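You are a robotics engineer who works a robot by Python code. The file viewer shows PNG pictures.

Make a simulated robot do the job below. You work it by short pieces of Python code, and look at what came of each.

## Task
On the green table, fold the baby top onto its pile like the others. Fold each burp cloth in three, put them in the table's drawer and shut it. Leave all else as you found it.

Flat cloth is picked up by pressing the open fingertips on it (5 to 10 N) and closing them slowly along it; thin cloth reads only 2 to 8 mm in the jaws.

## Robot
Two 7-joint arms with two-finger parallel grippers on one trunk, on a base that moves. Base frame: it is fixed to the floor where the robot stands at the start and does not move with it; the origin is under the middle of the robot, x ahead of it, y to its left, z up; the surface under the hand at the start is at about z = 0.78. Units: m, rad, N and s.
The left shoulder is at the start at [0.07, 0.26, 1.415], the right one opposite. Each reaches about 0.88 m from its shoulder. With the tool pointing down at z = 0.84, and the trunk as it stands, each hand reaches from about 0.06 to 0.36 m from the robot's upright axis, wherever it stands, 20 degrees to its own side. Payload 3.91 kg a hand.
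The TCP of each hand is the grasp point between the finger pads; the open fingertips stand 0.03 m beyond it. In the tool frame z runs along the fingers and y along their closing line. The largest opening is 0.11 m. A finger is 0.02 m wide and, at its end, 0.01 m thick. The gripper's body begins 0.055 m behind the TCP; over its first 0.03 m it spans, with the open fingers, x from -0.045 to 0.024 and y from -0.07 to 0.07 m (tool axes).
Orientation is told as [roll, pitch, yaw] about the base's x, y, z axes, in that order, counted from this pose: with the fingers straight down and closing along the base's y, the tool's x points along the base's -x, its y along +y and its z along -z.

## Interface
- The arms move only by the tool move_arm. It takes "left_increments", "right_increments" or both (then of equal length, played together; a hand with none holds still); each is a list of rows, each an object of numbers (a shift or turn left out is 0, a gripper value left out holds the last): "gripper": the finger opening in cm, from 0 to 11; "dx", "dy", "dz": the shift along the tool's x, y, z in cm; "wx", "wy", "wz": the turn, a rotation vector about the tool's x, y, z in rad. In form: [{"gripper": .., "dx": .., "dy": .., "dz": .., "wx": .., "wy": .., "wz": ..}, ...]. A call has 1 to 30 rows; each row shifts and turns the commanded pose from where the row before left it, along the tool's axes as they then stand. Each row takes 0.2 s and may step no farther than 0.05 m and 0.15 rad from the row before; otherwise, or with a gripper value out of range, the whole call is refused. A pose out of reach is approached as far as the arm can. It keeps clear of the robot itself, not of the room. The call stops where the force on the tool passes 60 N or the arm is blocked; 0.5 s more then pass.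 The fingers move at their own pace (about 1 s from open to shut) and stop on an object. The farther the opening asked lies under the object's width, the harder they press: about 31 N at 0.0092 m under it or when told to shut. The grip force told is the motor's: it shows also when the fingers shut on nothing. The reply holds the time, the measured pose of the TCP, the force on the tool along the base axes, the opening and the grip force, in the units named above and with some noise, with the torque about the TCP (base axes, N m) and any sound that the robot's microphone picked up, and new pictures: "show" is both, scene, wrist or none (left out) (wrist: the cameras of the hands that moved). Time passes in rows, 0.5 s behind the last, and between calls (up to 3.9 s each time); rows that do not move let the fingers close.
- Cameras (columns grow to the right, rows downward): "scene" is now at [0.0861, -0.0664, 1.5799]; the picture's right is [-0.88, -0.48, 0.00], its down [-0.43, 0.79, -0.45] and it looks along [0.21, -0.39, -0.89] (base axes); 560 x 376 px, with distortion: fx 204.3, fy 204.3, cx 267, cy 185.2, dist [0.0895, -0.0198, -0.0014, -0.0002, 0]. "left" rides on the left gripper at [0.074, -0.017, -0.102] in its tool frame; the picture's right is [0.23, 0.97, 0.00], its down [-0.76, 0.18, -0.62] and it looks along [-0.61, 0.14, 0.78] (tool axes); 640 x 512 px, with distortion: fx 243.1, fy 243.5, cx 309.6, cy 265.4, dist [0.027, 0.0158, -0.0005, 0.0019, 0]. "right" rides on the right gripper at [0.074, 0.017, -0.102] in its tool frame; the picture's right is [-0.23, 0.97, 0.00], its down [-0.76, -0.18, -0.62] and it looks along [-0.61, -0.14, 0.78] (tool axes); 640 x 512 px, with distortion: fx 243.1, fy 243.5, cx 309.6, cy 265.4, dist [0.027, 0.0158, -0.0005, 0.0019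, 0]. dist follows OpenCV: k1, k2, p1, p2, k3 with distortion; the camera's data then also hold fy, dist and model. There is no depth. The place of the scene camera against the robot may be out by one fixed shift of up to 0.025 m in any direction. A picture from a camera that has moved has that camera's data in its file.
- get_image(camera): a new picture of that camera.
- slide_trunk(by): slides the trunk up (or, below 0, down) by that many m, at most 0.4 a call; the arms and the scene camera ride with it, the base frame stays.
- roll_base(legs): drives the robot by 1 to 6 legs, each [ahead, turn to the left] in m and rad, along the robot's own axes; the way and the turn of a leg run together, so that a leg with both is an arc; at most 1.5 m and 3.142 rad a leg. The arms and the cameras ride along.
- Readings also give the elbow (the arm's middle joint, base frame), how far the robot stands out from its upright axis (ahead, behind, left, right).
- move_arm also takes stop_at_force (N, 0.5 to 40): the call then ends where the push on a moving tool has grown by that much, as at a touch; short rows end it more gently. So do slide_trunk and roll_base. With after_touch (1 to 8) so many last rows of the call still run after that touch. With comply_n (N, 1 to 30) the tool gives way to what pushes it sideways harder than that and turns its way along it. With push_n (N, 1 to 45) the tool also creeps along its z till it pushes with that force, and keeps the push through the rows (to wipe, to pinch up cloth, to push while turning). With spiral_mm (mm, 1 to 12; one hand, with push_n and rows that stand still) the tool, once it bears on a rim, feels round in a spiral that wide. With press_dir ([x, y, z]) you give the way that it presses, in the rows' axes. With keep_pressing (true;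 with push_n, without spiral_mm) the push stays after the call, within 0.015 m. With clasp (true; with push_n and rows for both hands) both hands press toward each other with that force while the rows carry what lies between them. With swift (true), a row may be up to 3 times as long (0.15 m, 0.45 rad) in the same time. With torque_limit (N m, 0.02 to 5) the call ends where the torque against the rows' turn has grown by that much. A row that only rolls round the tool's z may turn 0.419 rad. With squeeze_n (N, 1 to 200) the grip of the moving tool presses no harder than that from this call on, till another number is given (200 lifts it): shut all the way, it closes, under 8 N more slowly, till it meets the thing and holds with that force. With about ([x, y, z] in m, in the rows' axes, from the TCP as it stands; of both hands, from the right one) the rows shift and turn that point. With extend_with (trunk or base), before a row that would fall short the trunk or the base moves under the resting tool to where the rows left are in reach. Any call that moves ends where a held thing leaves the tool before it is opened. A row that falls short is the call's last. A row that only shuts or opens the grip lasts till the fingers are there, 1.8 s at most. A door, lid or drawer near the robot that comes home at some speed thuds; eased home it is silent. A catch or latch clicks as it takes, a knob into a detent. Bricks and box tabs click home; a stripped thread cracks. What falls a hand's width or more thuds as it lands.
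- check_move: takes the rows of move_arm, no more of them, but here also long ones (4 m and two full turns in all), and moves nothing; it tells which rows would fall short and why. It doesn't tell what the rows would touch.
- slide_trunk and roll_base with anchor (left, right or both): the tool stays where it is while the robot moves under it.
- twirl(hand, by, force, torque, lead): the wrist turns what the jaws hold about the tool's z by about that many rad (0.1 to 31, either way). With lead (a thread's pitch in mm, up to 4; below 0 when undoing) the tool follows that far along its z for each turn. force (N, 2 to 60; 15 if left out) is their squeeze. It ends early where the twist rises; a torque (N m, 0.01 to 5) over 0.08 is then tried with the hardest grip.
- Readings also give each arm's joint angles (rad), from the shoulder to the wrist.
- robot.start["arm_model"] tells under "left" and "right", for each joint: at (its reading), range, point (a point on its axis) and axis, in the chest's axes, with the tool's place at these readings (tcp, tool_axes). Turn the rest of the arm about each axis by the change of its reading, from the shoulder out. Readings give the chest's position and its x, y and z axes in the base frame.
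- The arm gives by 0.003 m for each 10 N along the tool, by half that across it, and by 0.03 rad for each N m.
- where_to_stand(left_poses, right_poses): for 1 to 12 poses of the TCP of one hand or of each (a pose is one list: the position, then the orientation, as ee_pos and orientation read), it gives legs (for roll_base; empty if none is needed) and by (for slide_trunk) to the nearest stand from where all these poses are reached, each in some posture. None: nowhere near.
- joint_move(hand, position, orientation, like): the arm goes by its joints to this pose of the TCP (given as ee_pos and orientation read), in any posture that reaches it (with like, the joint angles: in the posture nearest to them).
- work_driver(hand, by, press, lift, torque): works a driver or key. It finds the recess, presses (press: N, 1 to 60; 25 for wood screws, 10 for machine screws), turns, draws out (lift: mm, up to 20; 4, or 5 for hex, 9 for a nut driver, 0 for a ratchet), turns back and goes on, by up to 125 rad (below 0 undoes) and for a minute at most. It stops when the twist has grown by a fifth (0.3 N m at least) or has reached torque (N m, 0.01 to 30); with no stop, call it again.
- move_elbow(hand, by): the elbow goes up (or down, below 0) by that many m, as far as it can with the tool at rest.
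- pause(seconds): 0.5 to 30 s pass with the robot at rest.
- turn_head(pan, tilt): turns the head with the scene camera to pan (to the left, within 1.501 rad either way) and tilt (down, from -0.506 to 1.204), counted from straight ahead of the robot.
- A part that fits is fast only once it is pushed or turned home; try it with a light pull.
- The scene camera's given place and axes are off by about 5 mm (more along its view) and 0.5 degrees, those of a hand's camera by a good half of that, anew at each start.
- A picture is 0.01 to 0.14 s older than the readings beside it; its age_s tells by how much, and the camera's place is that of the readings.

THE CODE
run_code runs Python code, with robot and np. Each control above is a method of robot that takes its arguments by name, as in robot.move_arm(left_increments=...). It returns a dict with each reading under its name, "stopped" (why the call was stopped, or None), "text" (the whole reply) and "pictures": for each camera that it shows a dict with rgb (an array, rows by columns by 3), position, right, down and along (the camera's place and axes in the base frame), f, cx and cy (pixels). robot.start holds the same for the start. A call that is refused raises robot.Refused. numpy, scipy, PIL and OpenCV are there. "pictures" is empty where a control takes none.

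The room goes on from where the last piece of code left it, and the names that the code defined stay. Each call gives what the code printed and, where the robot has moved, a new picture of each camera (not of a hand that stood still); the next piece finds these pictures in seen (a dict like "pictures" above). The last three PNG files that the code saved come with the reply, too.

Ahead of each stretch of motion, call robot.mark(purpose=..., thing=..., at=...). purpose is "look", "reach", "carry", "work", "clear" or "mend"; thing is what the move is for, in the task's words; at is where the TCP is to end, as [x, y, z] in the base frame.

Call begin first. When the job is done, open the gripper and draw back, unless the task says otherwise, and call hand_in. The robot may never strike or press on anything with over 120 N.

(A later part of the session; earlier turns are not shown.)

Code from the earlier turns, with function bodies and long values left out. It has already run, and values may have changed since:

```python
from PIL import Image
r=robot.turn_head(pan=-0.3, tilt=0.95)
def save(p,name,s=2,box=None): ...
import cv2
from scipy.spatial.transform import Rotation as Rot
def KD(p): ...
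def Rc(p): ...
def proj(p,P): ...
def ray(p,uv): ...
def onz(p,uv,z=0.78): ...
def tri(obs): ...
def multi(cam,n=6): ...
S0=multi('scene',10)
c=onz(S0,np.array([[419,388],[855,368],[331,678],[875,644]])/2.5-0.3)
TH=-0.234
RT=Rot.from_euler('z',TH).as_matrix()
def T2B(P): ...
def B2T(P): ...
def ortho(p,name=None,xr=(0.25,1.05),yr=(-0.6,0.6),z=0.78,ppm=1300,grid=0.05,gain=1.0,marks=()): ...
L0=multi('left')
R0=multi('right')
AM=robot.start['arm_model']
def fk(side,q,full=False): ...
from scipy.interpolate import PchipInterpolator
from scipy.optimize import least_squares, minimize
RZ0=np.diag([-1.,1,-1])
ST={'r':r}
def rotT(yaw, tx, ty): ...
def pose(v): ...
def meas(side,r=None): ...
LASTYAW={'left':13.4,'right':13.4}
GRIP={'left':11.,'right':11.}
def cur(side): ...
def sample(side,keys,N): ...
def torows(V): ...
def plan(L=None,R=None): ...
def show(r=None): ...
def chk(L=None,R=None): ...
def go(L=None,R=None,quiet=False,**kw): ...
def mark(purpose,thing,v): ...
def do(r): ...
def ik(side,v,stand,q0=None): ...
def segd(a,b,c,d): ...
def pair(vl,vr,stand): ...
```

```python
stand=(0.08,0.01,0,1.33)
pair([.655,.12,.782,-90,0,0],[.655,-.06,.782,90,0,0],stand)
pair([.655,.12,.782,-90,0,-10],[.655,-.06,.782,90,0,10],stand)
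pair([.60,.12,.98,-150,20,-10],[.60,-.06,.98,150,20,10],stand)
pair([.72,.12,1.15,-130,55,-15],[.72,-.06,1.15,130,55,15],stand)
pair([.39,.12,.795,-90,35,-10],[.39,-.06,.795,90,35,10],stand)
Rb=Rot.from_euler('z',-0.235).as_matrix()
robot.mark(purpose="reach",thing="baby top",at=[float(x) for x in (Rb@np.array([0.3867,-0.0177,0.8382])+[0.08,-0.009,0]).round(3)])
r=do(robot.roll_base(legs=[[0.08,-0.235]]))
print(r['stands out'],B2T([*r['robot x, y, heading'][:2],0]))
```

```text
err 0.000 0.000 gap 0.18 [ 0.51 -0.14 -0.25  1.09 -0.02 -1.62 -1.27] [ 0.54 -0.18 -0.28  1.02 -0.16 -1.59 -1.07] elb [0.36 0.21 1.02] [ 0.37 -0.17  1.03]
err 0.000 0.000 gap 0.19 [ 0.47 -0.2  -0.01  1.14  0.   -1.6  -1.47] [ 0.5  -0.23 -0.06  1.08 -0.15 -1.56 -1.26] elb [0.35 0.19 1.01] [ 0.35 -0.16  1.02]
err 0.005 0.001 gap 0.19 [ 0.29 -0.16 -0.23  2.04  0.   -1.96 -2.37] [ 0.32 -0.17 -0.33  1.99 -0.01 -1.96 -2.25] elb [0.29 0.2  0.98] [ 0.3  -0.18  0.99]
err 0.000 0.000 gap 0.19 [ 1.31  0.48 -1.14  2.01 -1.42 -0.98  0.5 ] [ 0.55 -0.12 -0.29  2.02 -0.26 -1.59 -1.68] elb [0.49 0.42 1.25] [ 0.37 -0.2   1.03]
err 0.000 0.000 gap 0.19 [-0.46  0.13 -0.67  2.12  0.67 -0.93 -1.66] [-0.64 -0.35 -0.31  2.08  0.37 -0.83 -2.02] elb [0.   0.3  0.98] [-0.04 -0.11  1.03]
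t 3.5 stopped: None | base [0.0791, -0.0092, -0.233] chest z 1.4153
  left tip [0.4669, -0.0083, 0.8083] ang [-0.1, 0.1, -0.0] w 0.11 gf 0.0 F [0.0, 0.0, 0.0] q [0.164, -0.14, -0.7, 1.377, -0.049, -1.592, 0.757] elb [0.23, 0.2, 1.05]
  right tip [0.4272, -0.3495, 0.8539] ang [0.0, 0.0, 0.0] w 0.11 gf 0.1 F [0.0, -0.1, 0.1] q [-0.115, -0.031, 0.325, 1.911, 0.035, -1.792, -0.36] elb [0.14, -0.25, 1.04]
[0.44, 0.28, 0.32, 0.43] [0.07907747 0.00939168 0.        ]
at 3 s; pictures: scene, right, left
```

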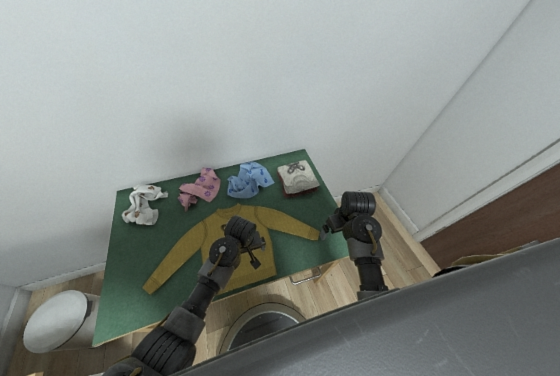

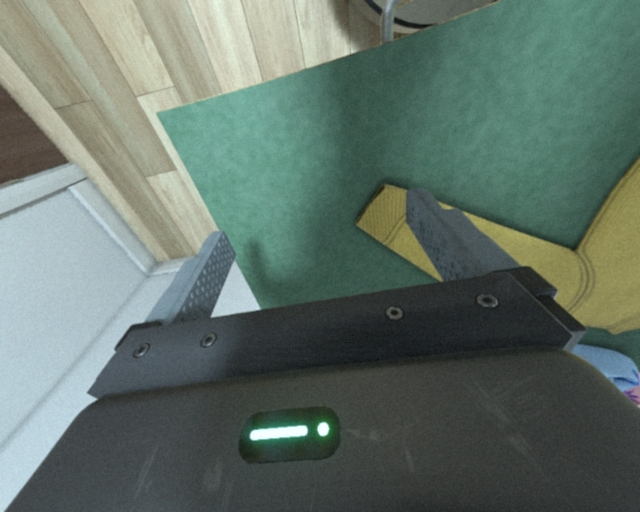

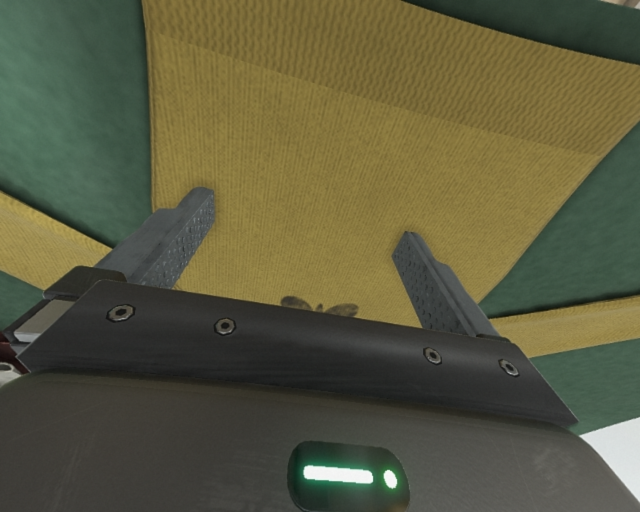

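```python
LASTYAW.update(left=0,right=0)
vL=[0.58,0.17,0.96,-50,10,-5,3.5]; vR=[0.66,-0.28,0.99,15,25,0,3.5]
mark('reach','baby top',vL)
r=go(L=[(10,vL)],R=[(10,vR)],quiet=True)
r=robot.turn_head(pan=0.0,tilt=1.0); ST['r']=r
r=do(robot.slide_trunk(by=-0.085))
R1=multi('right'); S1=multi('scene',10); L1=multi('left')
save(R1,'a.png',2.5)
ortho(S1,'o.png',gain=1.2)
```

```text
t 7.2 stopped: the force on the tool passed its limit at 68 N (the readings are from after the stop); the commanded pose is now the measured one | base [0.0792, -0.0092, -0.233] chest z 1.3558
  left tip [0.4848, 0.0073, 0.7825] ang [-5.1, 1.2, -0.2] w 0.102 gf 0.0 F [0.4, 0.5, 7.1] q [0.171, -0.122, -0.672, 1.494, 0.009, -1.686, 0.586] elb [0.24, 0.2, 0.99]
  right tip [0.4407, -0.3463, 0.7963] ang [0.9, 1.5, 0.1] w 0.102 gf 0.1 F [0.1, -0.1, 0.0] q [-0.099, -0.033, 0.312, 1.904, 0.045, -1.775, -0.375] elb [0.14, -0.25, 0.98]
  >> stops so far: 1, the hardest at 68 N
  >> stopped: the force on the tool passed its limit at 68 N (the readings are from after the stop); the commanded pose is now the measured one
at 7 s; hardest force stop 68 N; pictures: scene, right, left, a.png, o.png
```

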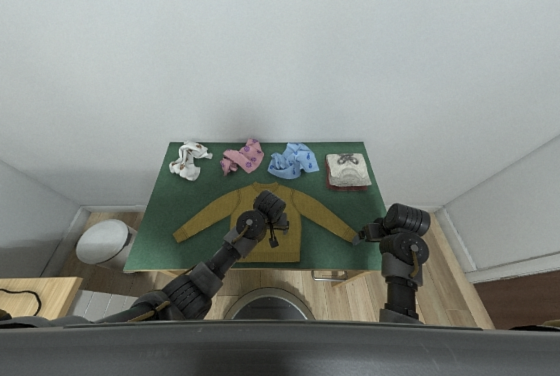

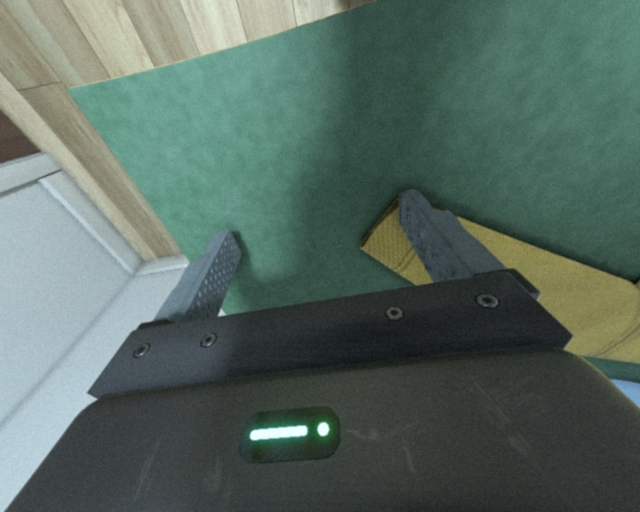

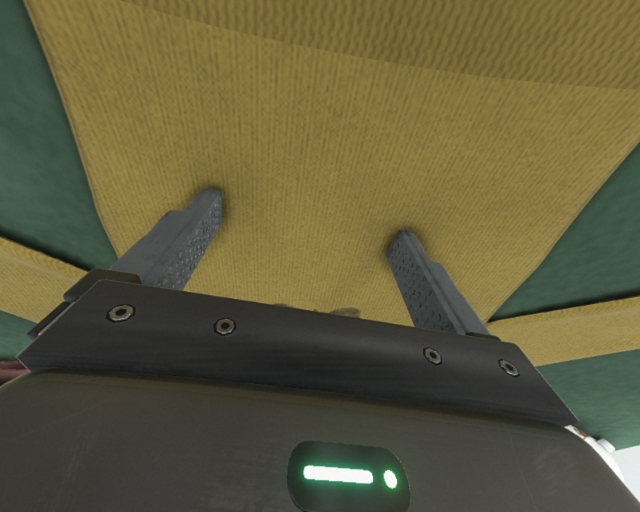

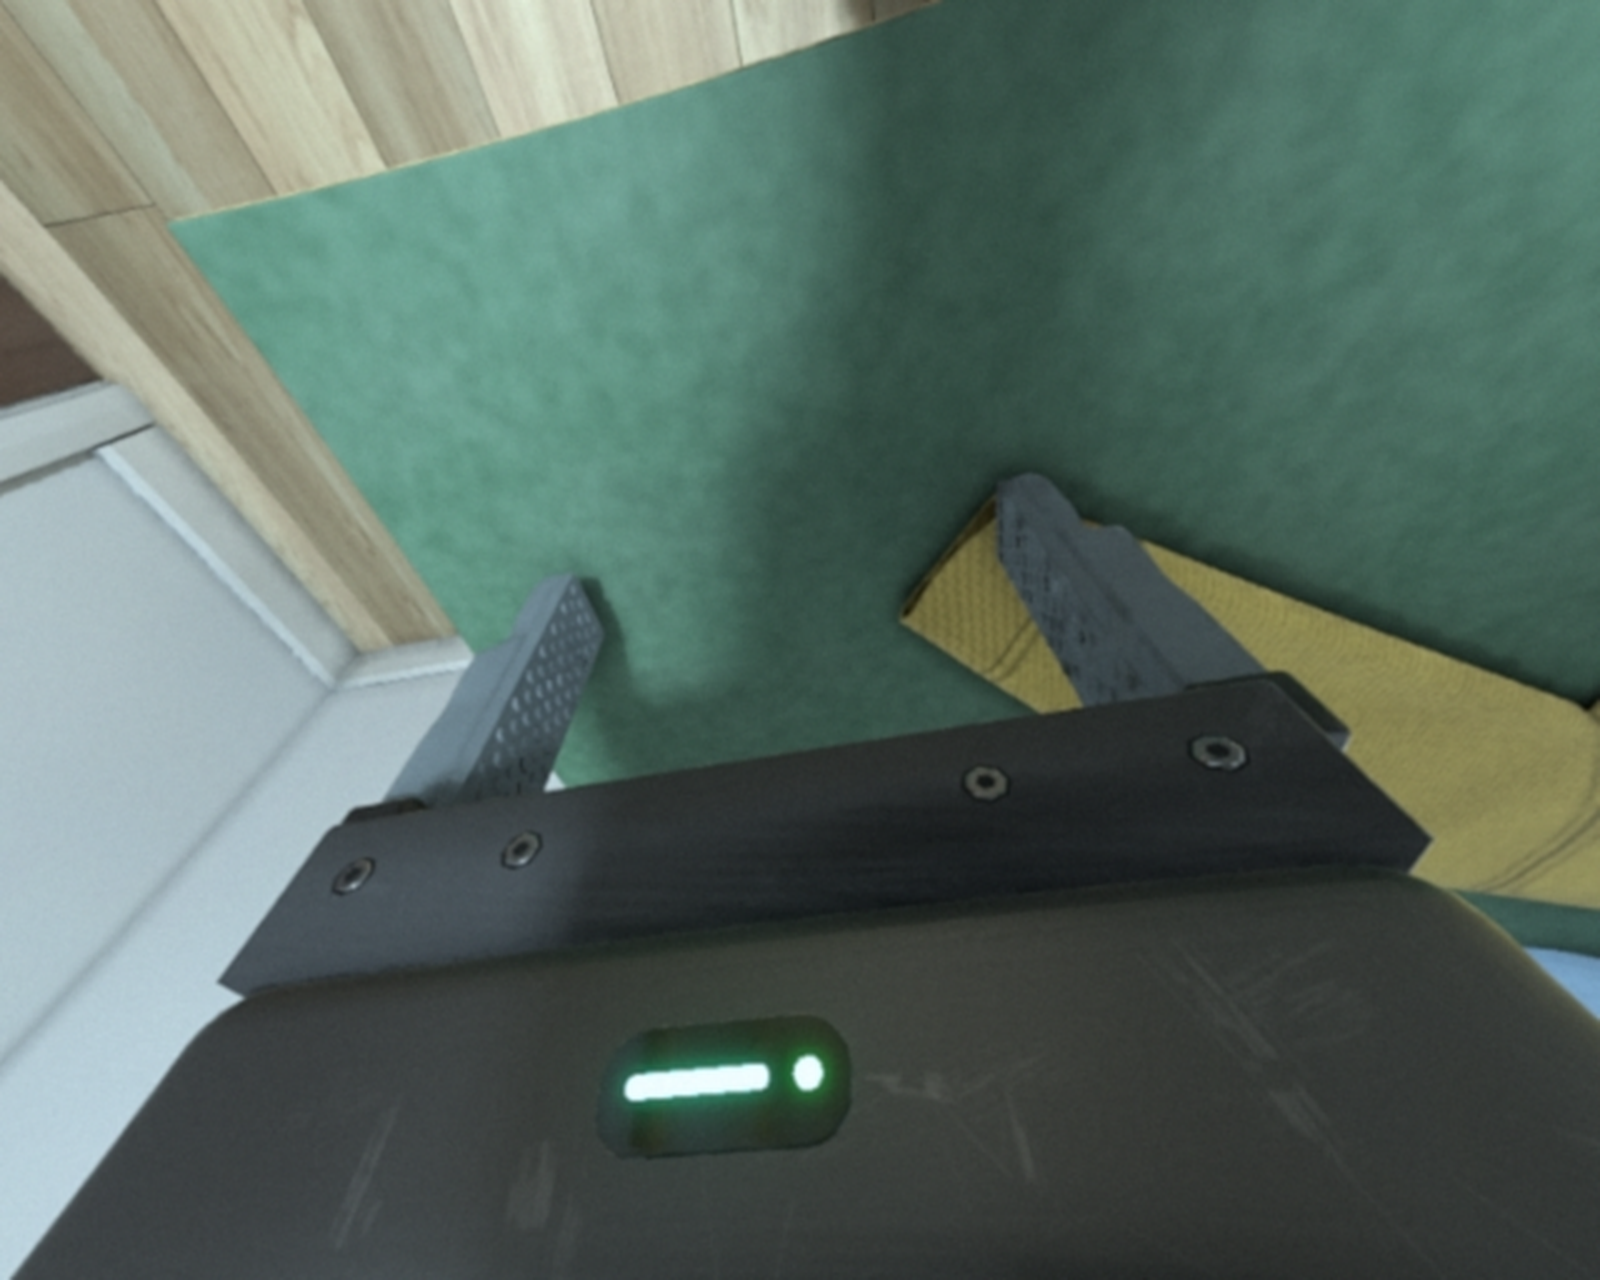

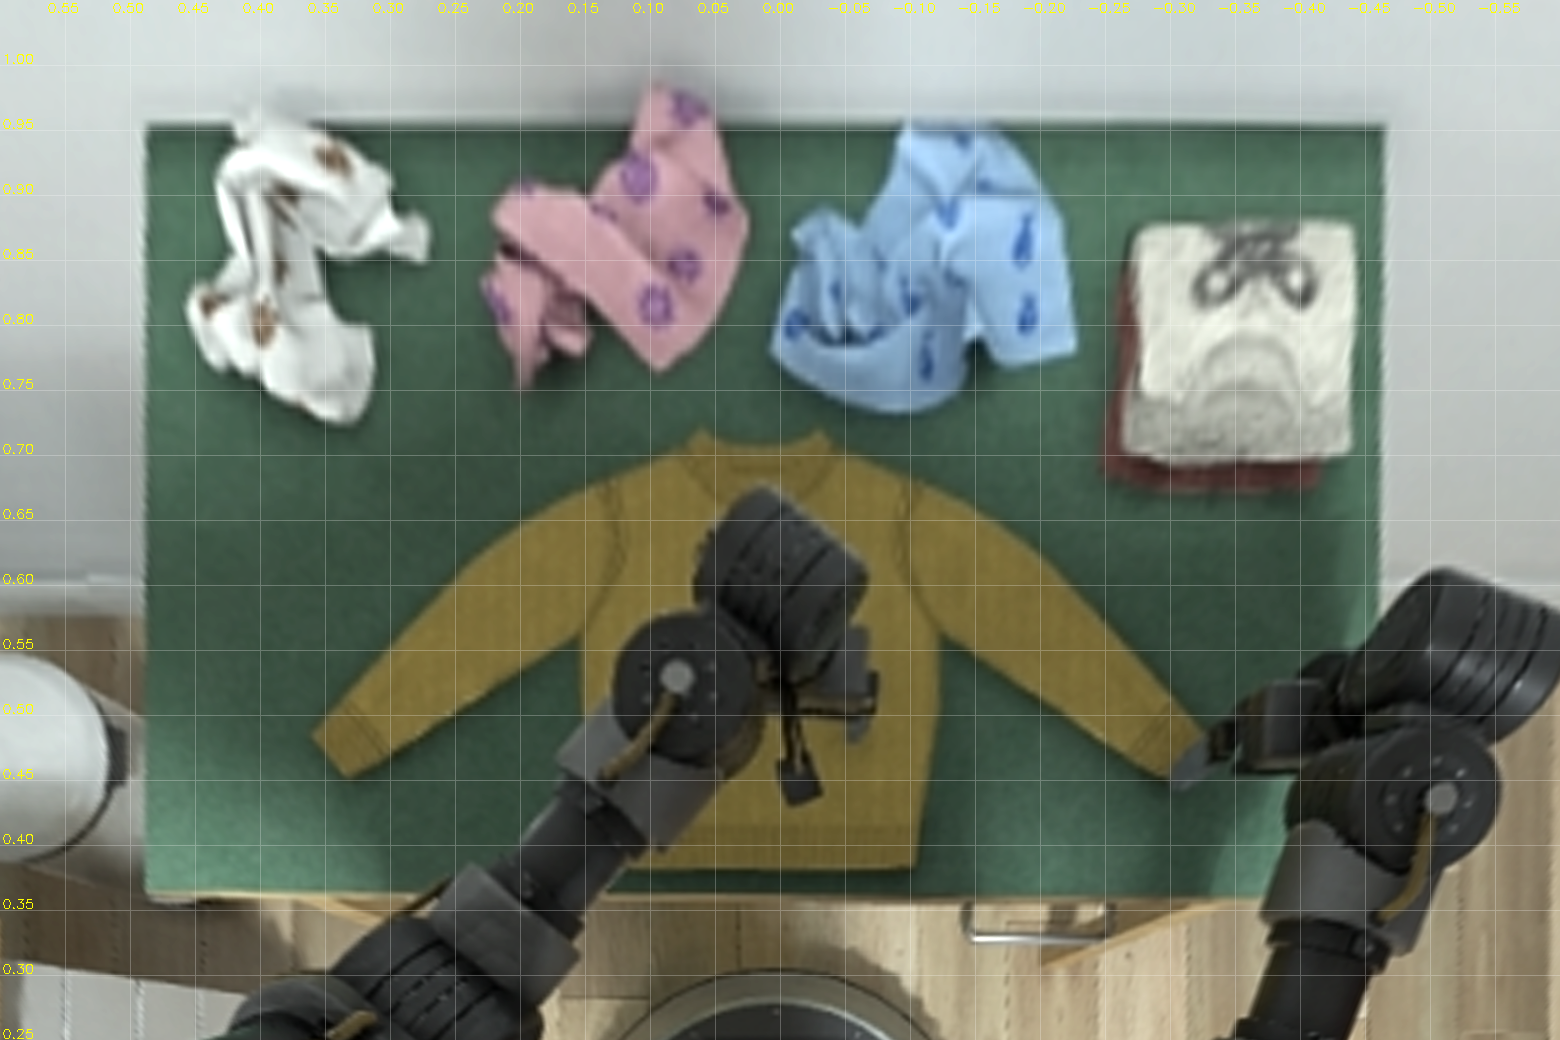

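```python
GRIP.update(left=10.2,right=10.2); LASTYAW.update(left=0,right=0)
out,Vs=plan(L=[(10,vL)],R=[(10,vR)])
print(Vs['left'].round(3))
for x in out['left_increments']: print({k:round(v,3) for k,v in x.items()})
t=robot.check_move(**out); print(t)
print(r['text'])
```

```text
[[ 4.8500e-01  7.0000e-03  7.8300e-01 -5.1010e+00  1.1880e+00 -2.2100e-01
   1.0200e+01]
 [ 4.8700e-01  1.2000e-02  7.8700e-01 -6.3580e+00  1.4350e+00 -3.5500e-01
   1.0012e+01]
 [ 4.9500e-01  2.4000e-02  8.0100e-01 -9.7700e+00  2.1050e+00 -7.1800e-01
   9.5030e+00]
 [ 5.0500e-01  4.2000e-02  8.2100e-01 -1.4799e+01  3.0920e+00 -1.2530e+00
   8.7530e+00]
 [ 5.1800e-01  6.5000e-02  8.4500e-01 -2.0905e+01  4.2900e+00 -1.9030e+00
   7.8420e+00]
 [ 5.3200e-01  8.9000e-02  8.7100e-01 -2.7550e+01  5.5940e+00 -2.6110e+00
   6.8500e+00]
 [ 5.4600e-01  1.1300e-01  8.9800e-01 -3.4195e+01  6.8980e+00 -3.3180e+00
   5.8580e+00]
 [ 5.5900e-01  1.3500e-01  9.2200e-01 -4.0302e+01  8.0970e+00 -3.9680e+00
   4.9470e+00]
 [ 5.7000e-01  1.5300e-01  9.4200e-01 -4.5330e+01  9.0840e+00 -4.5030e+00
   4.1970e+00]
 [ 5.7700e-01  1.6500e-01  9.5500e-01 -4.8743e+01  9.7530e+00 -4.8660e+00
   3.6880e+00]
 [ 5.8000e-01  1.7000e-01  9.6000e-01 -5.0000e+01  1.0000e+01 -5.0000e+00
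   3.5000e+00]]
{'gripper': 10.01, 'dx': -0.222, 'dy': 0.482, 'dz': -0.493, 'wx': 0.002, 'wy': -0.005, 'wz': 0.022}
{'gripper': 9.5, 'dx': -0.579, 'dy': 1.32, 'dz': -1.338, 'wx': 0.005, 'wy': -0.012, 'wz': 0.06}
{'gripper': 8.75, 'dx': -0.762, 'dy': 1.984, 'dz': -1.97, 'wx': 0.005, 'wy': -0.019, 'wz': 0.088}
{'gripper': 7.84, 'dx': -0.756, 'dy': 2.47, 'dz': -2.388, 'wx': 0.004, 'wy': -0.023, 'wz': 0.106}
{'gripper': 6.85, 'dx': -0.593, 'dy': 2.752, 'dz': -2.592, 'wx': 0.002, 'wy': -0.026, 'wz': 0.116}
{'gripper': 5.86, 'dx': -0.338, 'dy': 2.801, 'dz': -2.583, 'wx': -0.001, 'wy': -0.026, 'wz': 0.116}
{'gripper': 4.95, 'dx': -0.072, 'dy': 2.598, 'dz': -2.364, 'wx': -0.004, 'wy': -0.024, 'wz': 0.106}
{'gripper': 4.2, 'dx': 0.123, 'dy': 2.144, 'dz': -1.938, 'wx': -0.005, 'wy': -0.019, 'wz': 0.088}
{'gripper': 3.69, 'dx': 0.186, 'dy': 1.449, 'dz': -1.31, 'wx': -0.004, 'wy': -0.013, 'wz': 0.06}
{'gripper': 3.5, 'dx': 0.094, 'dy': 0.531, 'dz': -0.481, 'wx': -0.002, 'wy': -0.005, 'wz': 0.022}
{'stopped': None, 'text': "left hand would fall short: row 5, 6, 7, 8, 9 (row 5: the arm would meet the robot's body; short by 0.032 m and 0.105 rad; another posture of the arm reaches the last pose; with extend_with the robot looks for a place from which the rows are in reach)\nright hand would fall short: row 3, 4, 5, 6 (row 3: the arm would meet the robot's body; short by 0.033 m and 0.052 rad; another posture of the arm reaches the last pose; with extend_with the robot looks for a place from which the rows are in reach)", 'left hand would fall short': "row 5, 6, 7, 8, 9 (row 5: the arm would meet the robot's body; short by 0.032 m and 0.105 rad; another posture of the arm reaches the last pose; with extend_with the robot looks for a place from which the rows are in reach)", 'right hand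 would fall short': "row 3, 4, 5, 6 (row 3: the arm would meet the robot's body; short by 0.033 m and 0.052 rad; another posture of the arm reaches the last pose; with extend_with the robot looks for a place from which the rows are in reach)", 'pictures': {}}
clock: 7.2
left_ee_pos: [0.4727, -0.1051, 0.8125]
left_orientation: [-0.002, -0.021, -0.323]
left_ft_force: [0.5, 0.4, 7.1]
left_wrist_torque: [0.09, 0.02, -0.02]
left_width: 0.102
left_grasp_force: 0.0
left_joint angles: [0.171, -0.122, -0.672, 1.494, 0.009, -1.686, 0.586]
left_elbow: [0.279, 0.143, 0.992]
right_ee_pos: [0.3476, -0.4389, 0.8263]
right_orientation: [0.002, -0.026, -0.218]
right_ft_force: [0.1, -0.1, 0.0]
right_wrist_torque: [0.0, 0.01, 0.0]
right_width: 0.102
right_grasp_force: 0.1
right_joint angles: [-0.099, -0.033, 0.312, 1.904, 0.045, -1.775, -0.375]
right_elbow: [0.081, -0.274, 0.976]
trunk travel left (down, up): [-0.867, 0.073]
robot x, y, heading: [0.0792, -0.0092, -0.233]
stands out: [0.45, 0.28, 0.32, 0.42]
chest position: [0.0811, -0.0099, 1.3558]
chest axes: [[0.9724, -0.2333, -0.0003], [0.2333, 0.9724, 0.0003], [0.0002, -0.0004, 1.0]]
head pan, tilt: [0.0, 0.998]
stops so far: 1, the hardest at 68 N
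stopped: the force on the tool passed its limit at 68 N (the readings are from after the stop); the commanded pose is now the measured one
at 7 s; pictures: scene
```

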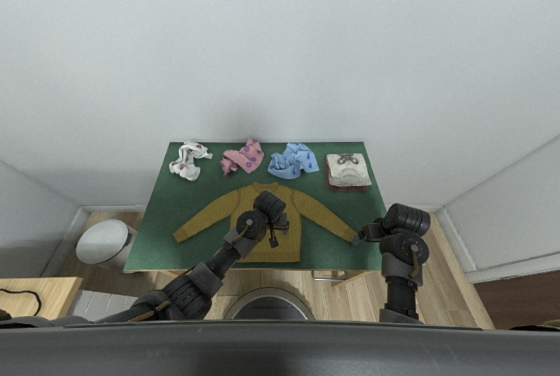

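```python
LOG=[]
class Short(Exception): pass
def chk(L=None,R=None,pr=True):
    out,Vs=plan(L,R); t=robot.check_move(**out)['text']
    if pr: print('CHECK:',t)
    return 'fall short:' not in t
def go(L=None,R=None,quiet=False,force=False,tol=0.012,**kw):
    out,Vs=plan(L,R)
    if not force:
        t=robot.check_move(**out)['text']
        if 'fall short:' in t: raise Short('not run: '+t)
    r=robot.move_arm(**out,**kw); ST['r']=r; LOG.append(r['text']); bad=False
    for s in Vs:
        LASTYAW[s]=Vs[s][-1][3]; GRIP[s]=float(Vs[s][-1][6])
        if np.linalg.norm(cur(s)[:3]-Vs[s][-1][:3])>tol and not ({'stop_at_force','push_n','comply_n'}&set(kw)): bad=True
    if not quiet or r['stopped'] or bad: show()
    if bad or (r['stopped'] and 'stop_at_force' not in kw): raise Short('ended off the aim')
    return r
vL=[0.60,0.15,0.89,-55,14,-5,3.5]; vR=[0.64,-0.29,0.92,10,30,0,3.5]
kL=[(2,[0.49,0.012,0.805,-8,6,0,10]),(10,vL)]; kR=[(2,[0.455,-0.344,0.812,1,9,0,10]),(10,vR)]
ok=chk(kL,kR)
if ok:
    mark('reach','baby top',vL); go(kL,kR)
    R1=multi('right'); S1=multi('scene',10); L1=multi('left')
    save(R1,'a.png',2.5)
```

```text
CHECK: every row is in reach
t 9.9 stopped: None | base [0.0791, -0.0091, -0.233] chest z 1.3565
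  left tip [0.5985, 0.1504, 0.8881] ang [-54.9, 14.4, -5.0] w 0.0344 gf 0.0 F [0.1, 0.1, 0.0] q [0.206, -0.152, -0.065, 1.791, -0.361, -1.763, -0.534] elb [0.26, 0.21, 1.0]
  right tip [0.6396, -0.2897, 0.9201] ang [10.2, 29.7, 0.1] w 0.0345 gf 0.1 F [0.1, 0.1, 0.1] q [0.183, -0.063, 0.171, 1.901, 0.017, -1.56, -0.379] elb [0.25, -0.23, 0.99]
  >> left joints allow a turn about the tool's z of: [0.175, -4.363]
  >> right joints allow a turn about the tool's z of: [4.363, -3.665]
  >> stops so far: 1, the hardest at 68 N
at 10 s; pictures: scene, right, left, a.png
```

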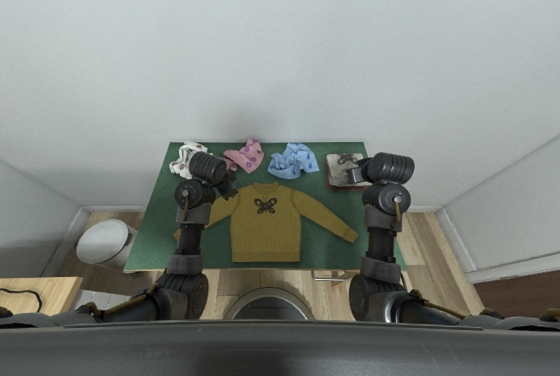

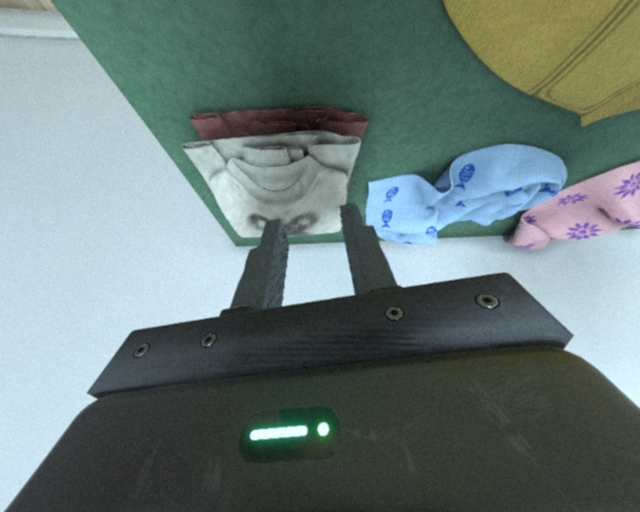

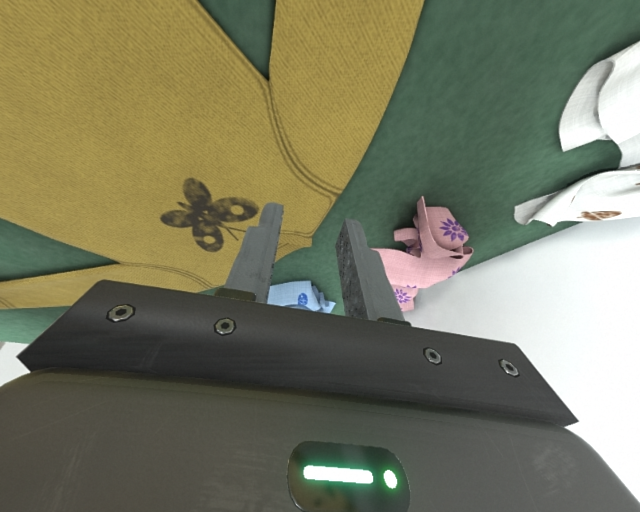

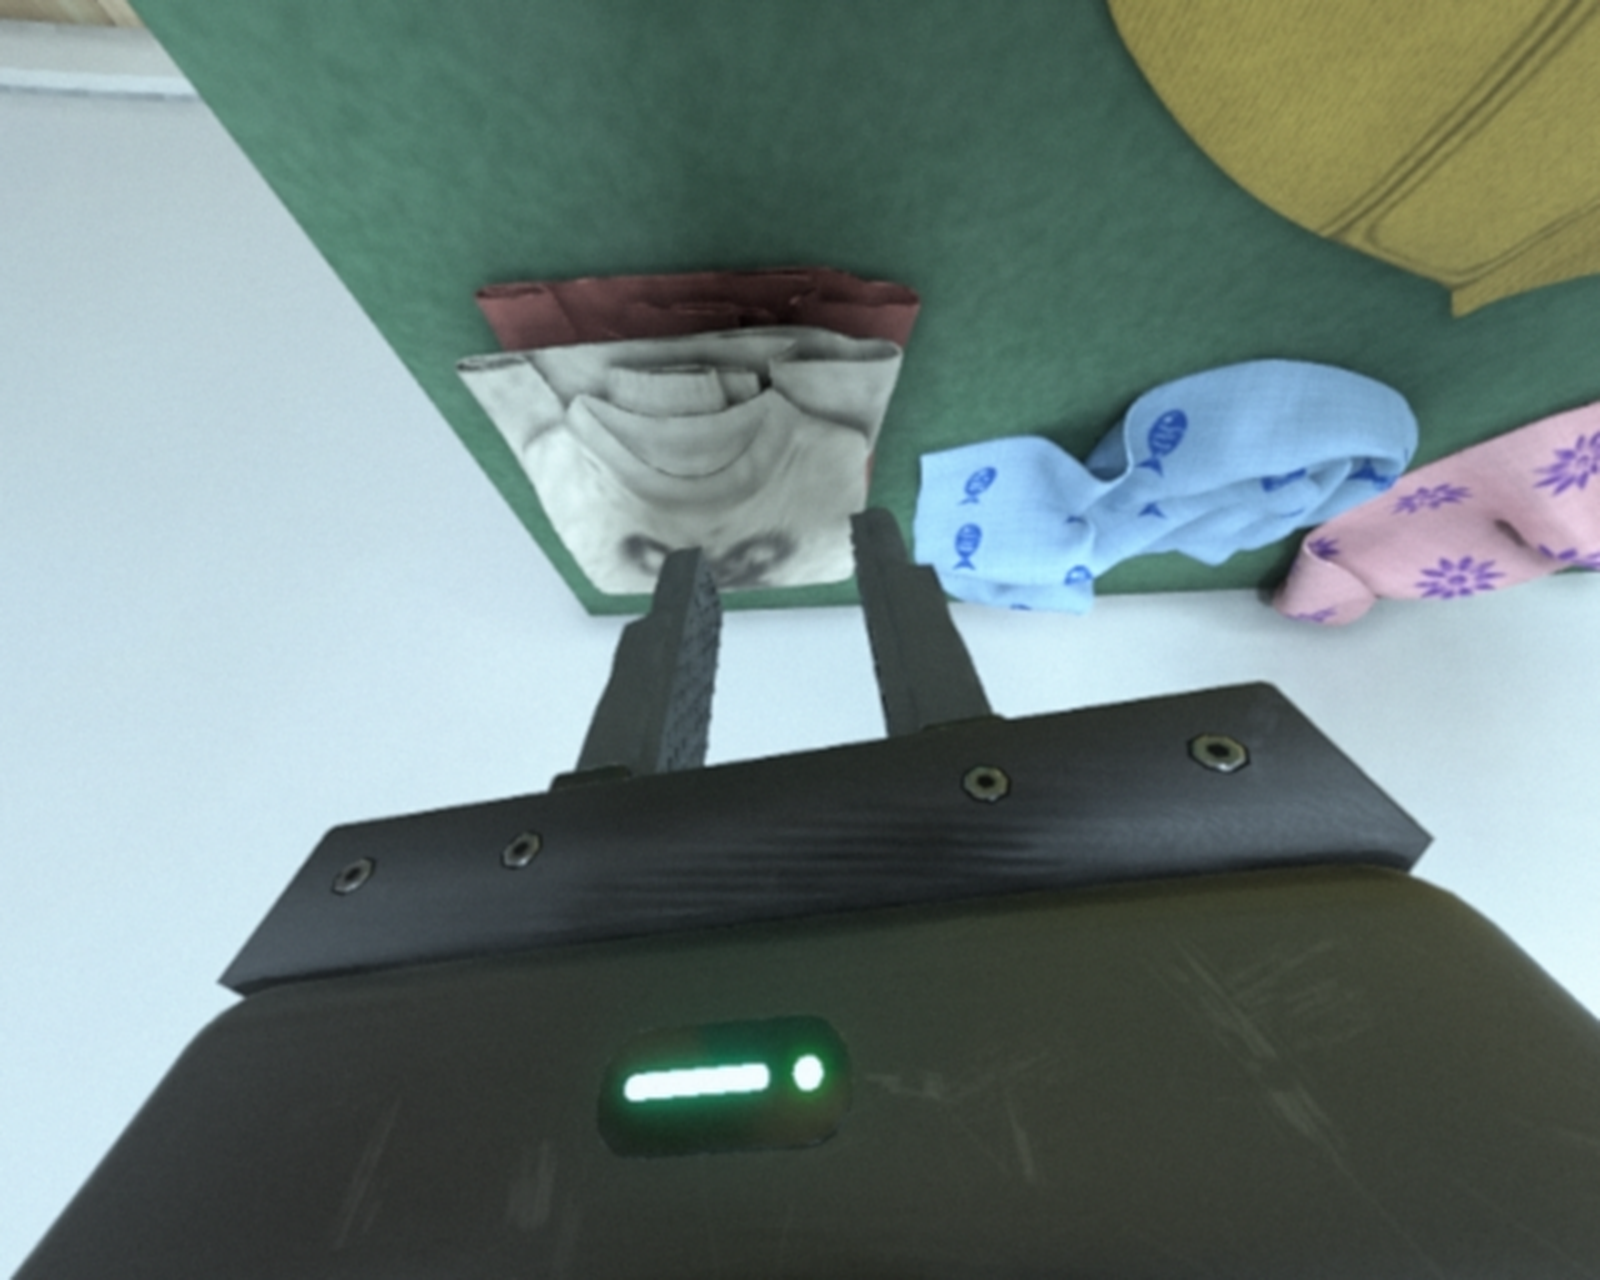

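```python
def table_edges(p):
    # fit the green table's four edges in the ortho view
    im=ortho(p,xr=(0.30,1.0),yr=(-0.55,0.58),ppm=1000).astype(int)
    g=(im[...,1]-im[...,0]>12)&(im[...,1]>im[...,2])&(im[...,1]<170)
    X=lambda r_:1.0-r_/1000; Y=lambda c_:0.58-c_/1000
    res={}
    res['left']=[Y(np.argmax(g[r_])-.5) for r_ in (100,200,300,400,500,600)]
    res['right']=[Y(g.shape[1]-np.argmax(g[r_,::-1])-.5) for r_ in (70,100,200,300,400,500,600)]
    res['far']=[X(np.argmax(g[:,c_])-.5) for c_ in (115,330,400,580,850,950)]
    res['near']=[X(g.shape[0]-np.argmax(g[::-1,c_])-.5) for c_ in (120,200,400,500,600,750,800)]
    for k in res: print(k,np.round(res[k],3))
table_edges(S1)
SH=np.array([-0.007,0.020,0.0])   # scene camera shift in the robot's own frame
def fixS(p):
    p=dict(p); h=ST['r']['robot x, y, heading'][2]; p['position']=p['position']+Rot.from_euler('z',h).apply(SH); return p
def scene(n=10): return fixS(multi('scene',n))
S1c=fixS(S1); table_edges(S1c)
ortho(S1c,'o.png',xr=(0.33,1.0),yr=(-0.48,0.53),ppm=1550,gain=1.25)
ortho(L1,'ol.png',xr=(0.45,0.98),yr=(-0.2,0.45),ppm=2000,z=0.784)
ortho(R1,'or.png',xr=(0.55,0.98),yr=(-0.48,0.1),ppm=2400,z=0.81,gain=1.2)
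```

```text
left [0.49  0.489 0.489 0.488 0.486 0.489]
right [-0.466 -0.466 -0.253 -0.241 -0.38  -0.365 -0.458]
far [0.956 0.954 0.95  0.956 0.96  0.958]
near [0.366 0.367 0.367 0.37  0.368 0.364 0.366]
left [0.509 0.509 0.51  0.506 0.506 0.51 ]
right [-0.446 -0.446 -0.233 -0.223 -0.357 -0.344 -0.438]
far [0.95  0.946 0.942 0.95  0.952 0.952]
near [0.359 0.359 0.361 0.364 0.361 0.357 0.359]
at 10 s; pictures: o.png, ol.png, or.png
```

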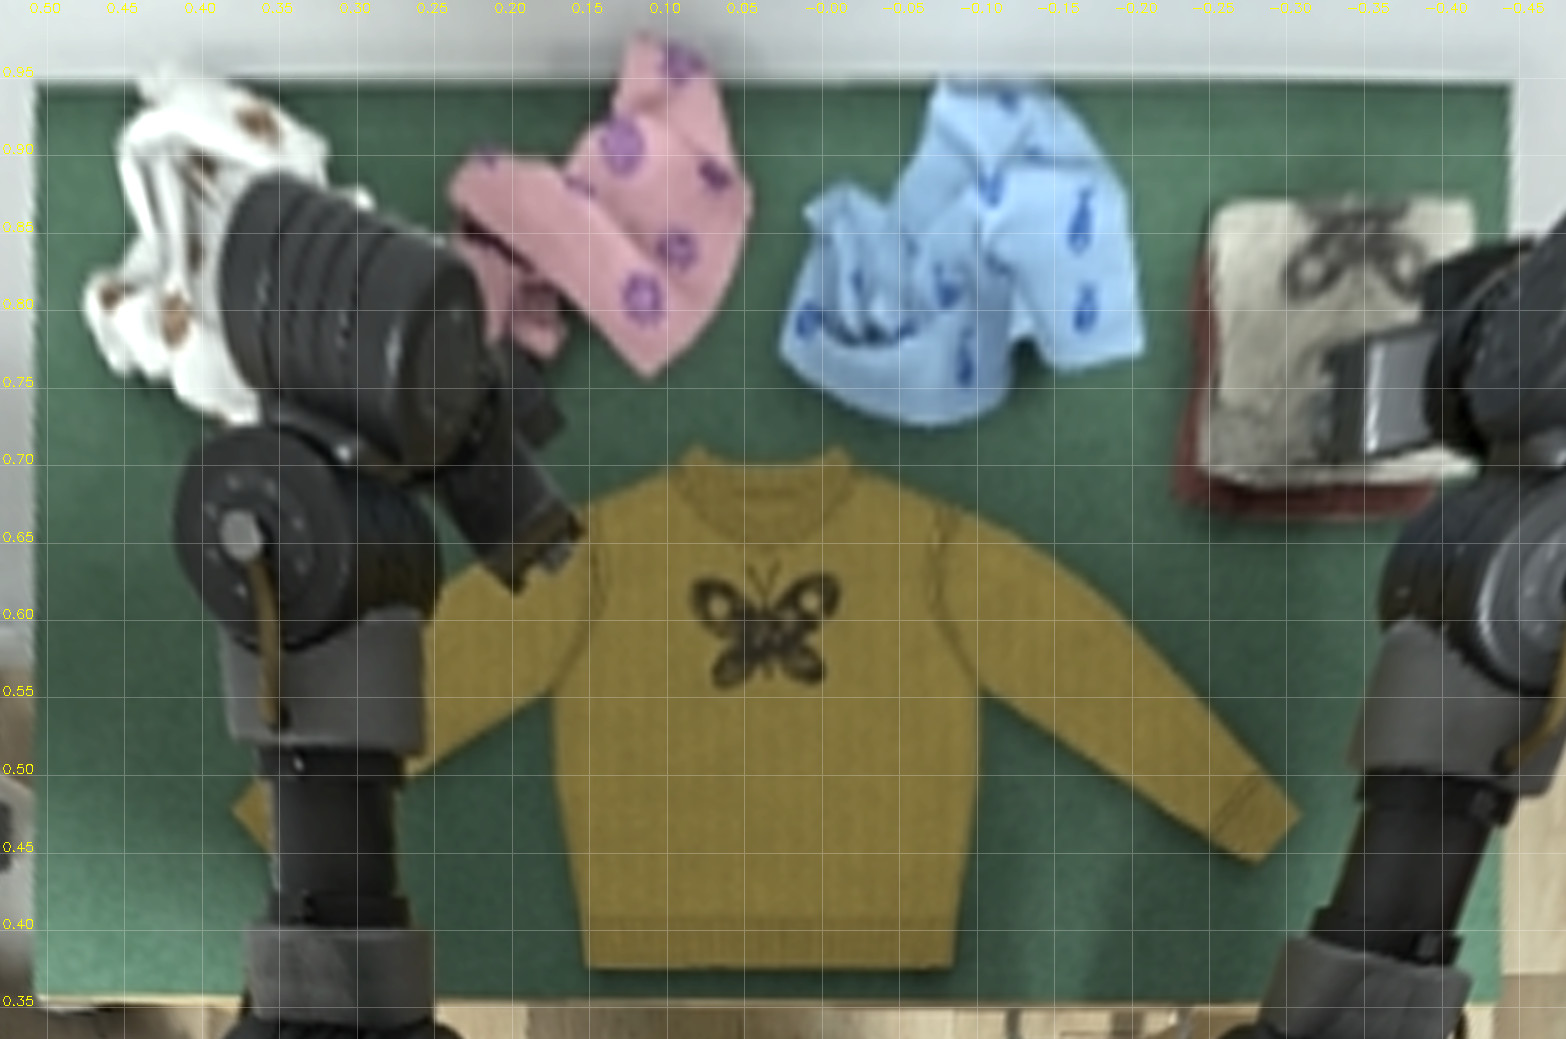

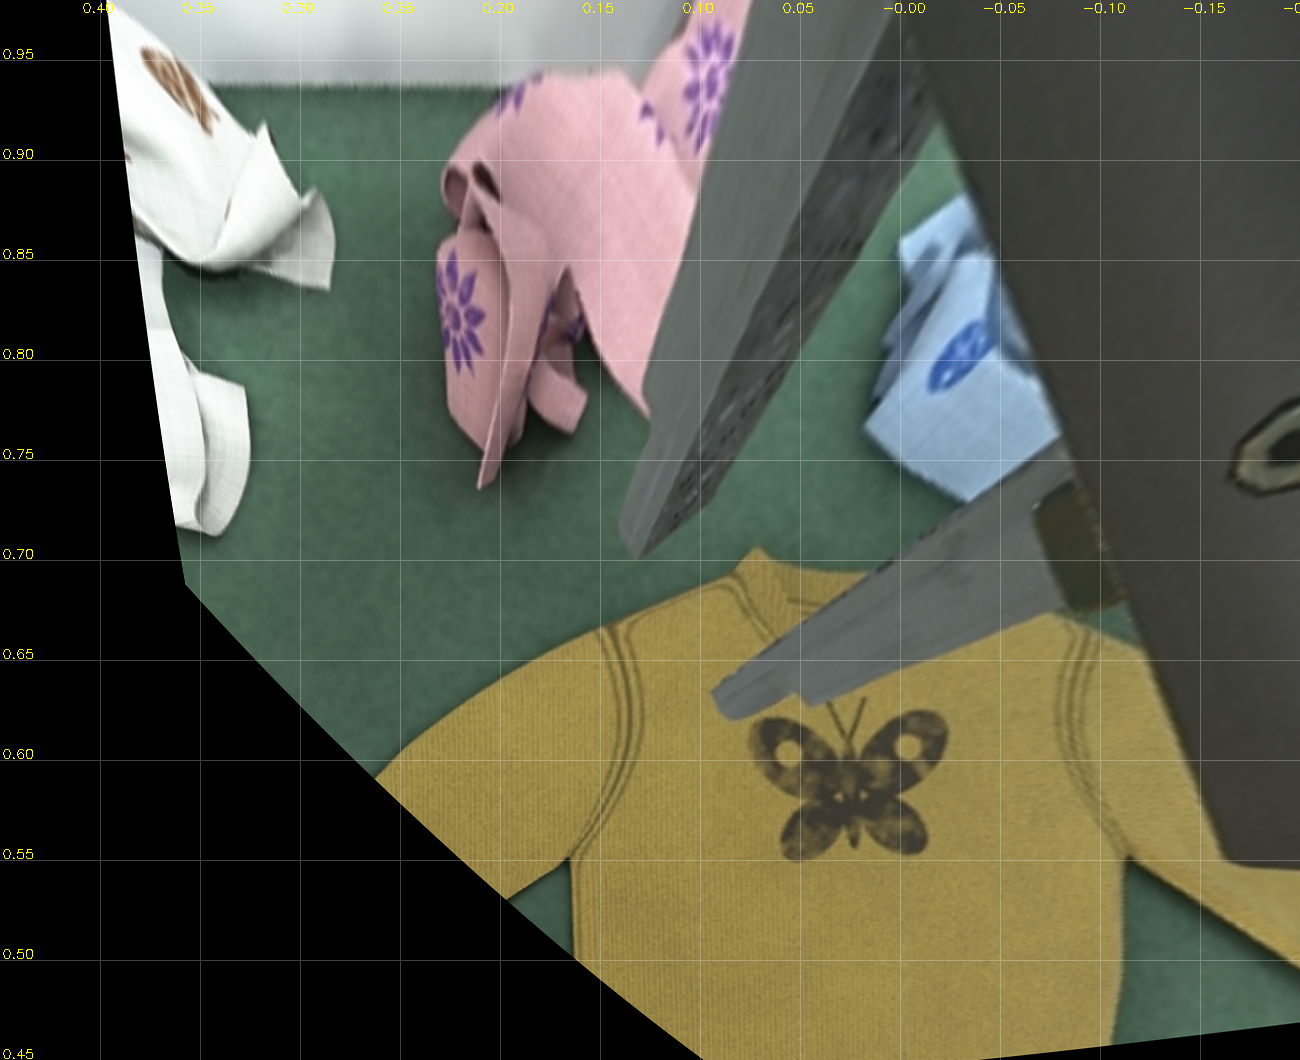

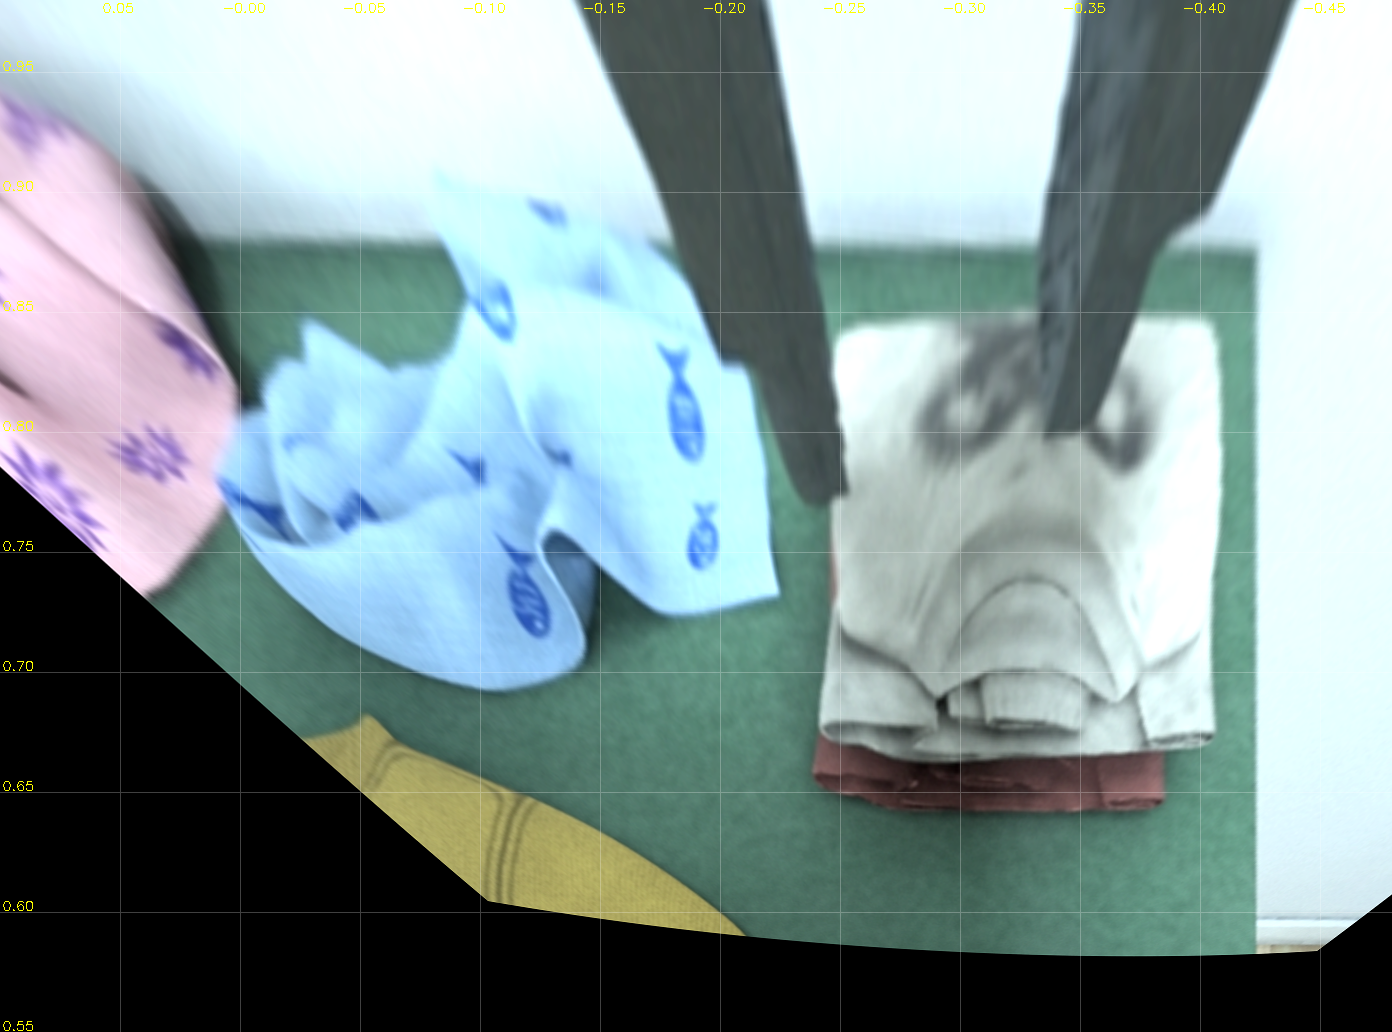

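```python
SH=np.array([-0.009,0.016,0.0])
def chkseq(L=None,R=None,sub=3):
    out={}
    for s,k in (('left',L),('right',R)):
        if k:
            P=[cur(s)]+[np.r_[np.array(v,float)[:6],GRIP[s] if len(v)<7 else v[6]] for v in k]
            V=[P[0]]+[a+(b-a)*j/sub for a,b in zip(P[:-1],P[1:]) for j in range(1,sub+1)]
            out[s+'_increments']=torows(V)
    print('CHECK:',robot.check_move(**out)['text'])
YC=0.029
def sym(x,dy,z,yaw,tx,ty,g,yc=None):
    yc=YC if yc is None else yc
    return [x,yc+dy,z,-yaw,tx,-ty,g],[x,yc-dy,z,yaw,tx,ty,g]
def both(seq): return [a for a,b in seq],[b for a,b in seq]
seq=[sym(.655,.085,.81,90,0,0,3.2),sym(.655,.085,.783,90,0,0,3.2),sym(.64,.085,.87,90,15,0,0),sym(.63,.085,.98,120,35,5,0),sym(.72,.085,1.14,110,60,10,0),sym(.60,.085,1.02,110,50,10,0),sym(.39,.085,.80,90,30,5,0)]
chkseq(*both(seq),sub=4)
```

```text
CHECK: every row is in reach
at 10 s; pictures: scene
```

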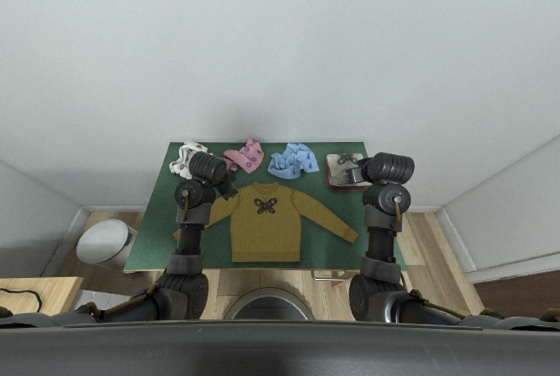

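```python
a,b=sym(.655,.085,.803,90,0,0,3.2)
kL=[(7,[.645,.12,.835,-75,4,-2]),(14,a)]; kR=[(8,[.645,-.12,.86,55,8,0]),(14,b)]
mark('reach','baby top',a); go(kL,kR)
L1=multi('left',3);R1=multi('right',3)
def tips(side,v=None):
    v=cur(side) if v is None else np.array(v,float); R=RT.T@rotT(*v[3:6]); out=[]
    for s in(-1,1):
        for dx in(-.01,.01):
            for dy in (0,.01): out.append(v[:3]+R[:,0]*dx+R[:,1]*s*(v[6]/200+dy))
    return out
ortho(L1,'ol.png',xr=(0.55,0.76),yr=(-0.03,0.22),ppm=4000,z=0.786,grid=0.02,marks=tips('left'))
ortho(R1,'or.png',xr=(0.55,0.76),yr=(-0.16,0.09),ppm=4000,z=0.786,grid=0.02,marks=tips('right'))
```

```text
t 13.2 stopped: None | base [0.0791, -0.0091, -0.233] chest z 1.3565
  left tip [0.6546, 0.1142, 0.8024] ang [-90.0, 0.1, 0.1] w 0.0314 gf 0.0 F [0.0, -0.1, 0.5] q [0.543, -0.119, -0.192, 1.023, -0.515, -1.578, -0.829] elb [0.37, 0.22, 1.05]
  right tip [0.6565, -0.0551, 0.8027] ang [89.6, 0.1, -0.2] w 0.0315 gf 0.1 F [0.1, 0.2, -0.2] q [0.579, -0.169, -0.278, 0.946, -0.408, -1.541, -0.834] elb [0.38, -0.18, 1.06]
  >> left joints allow a turn about the tool's z of: [4.189, -2.793]
  >> right joints allow a turn about the tool's z of: [1.396, -4.363]
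  >> stops so far: 1, the hardest at 68 N
at 13 s; pictures: scene, right, left, ol.png, or.png
```

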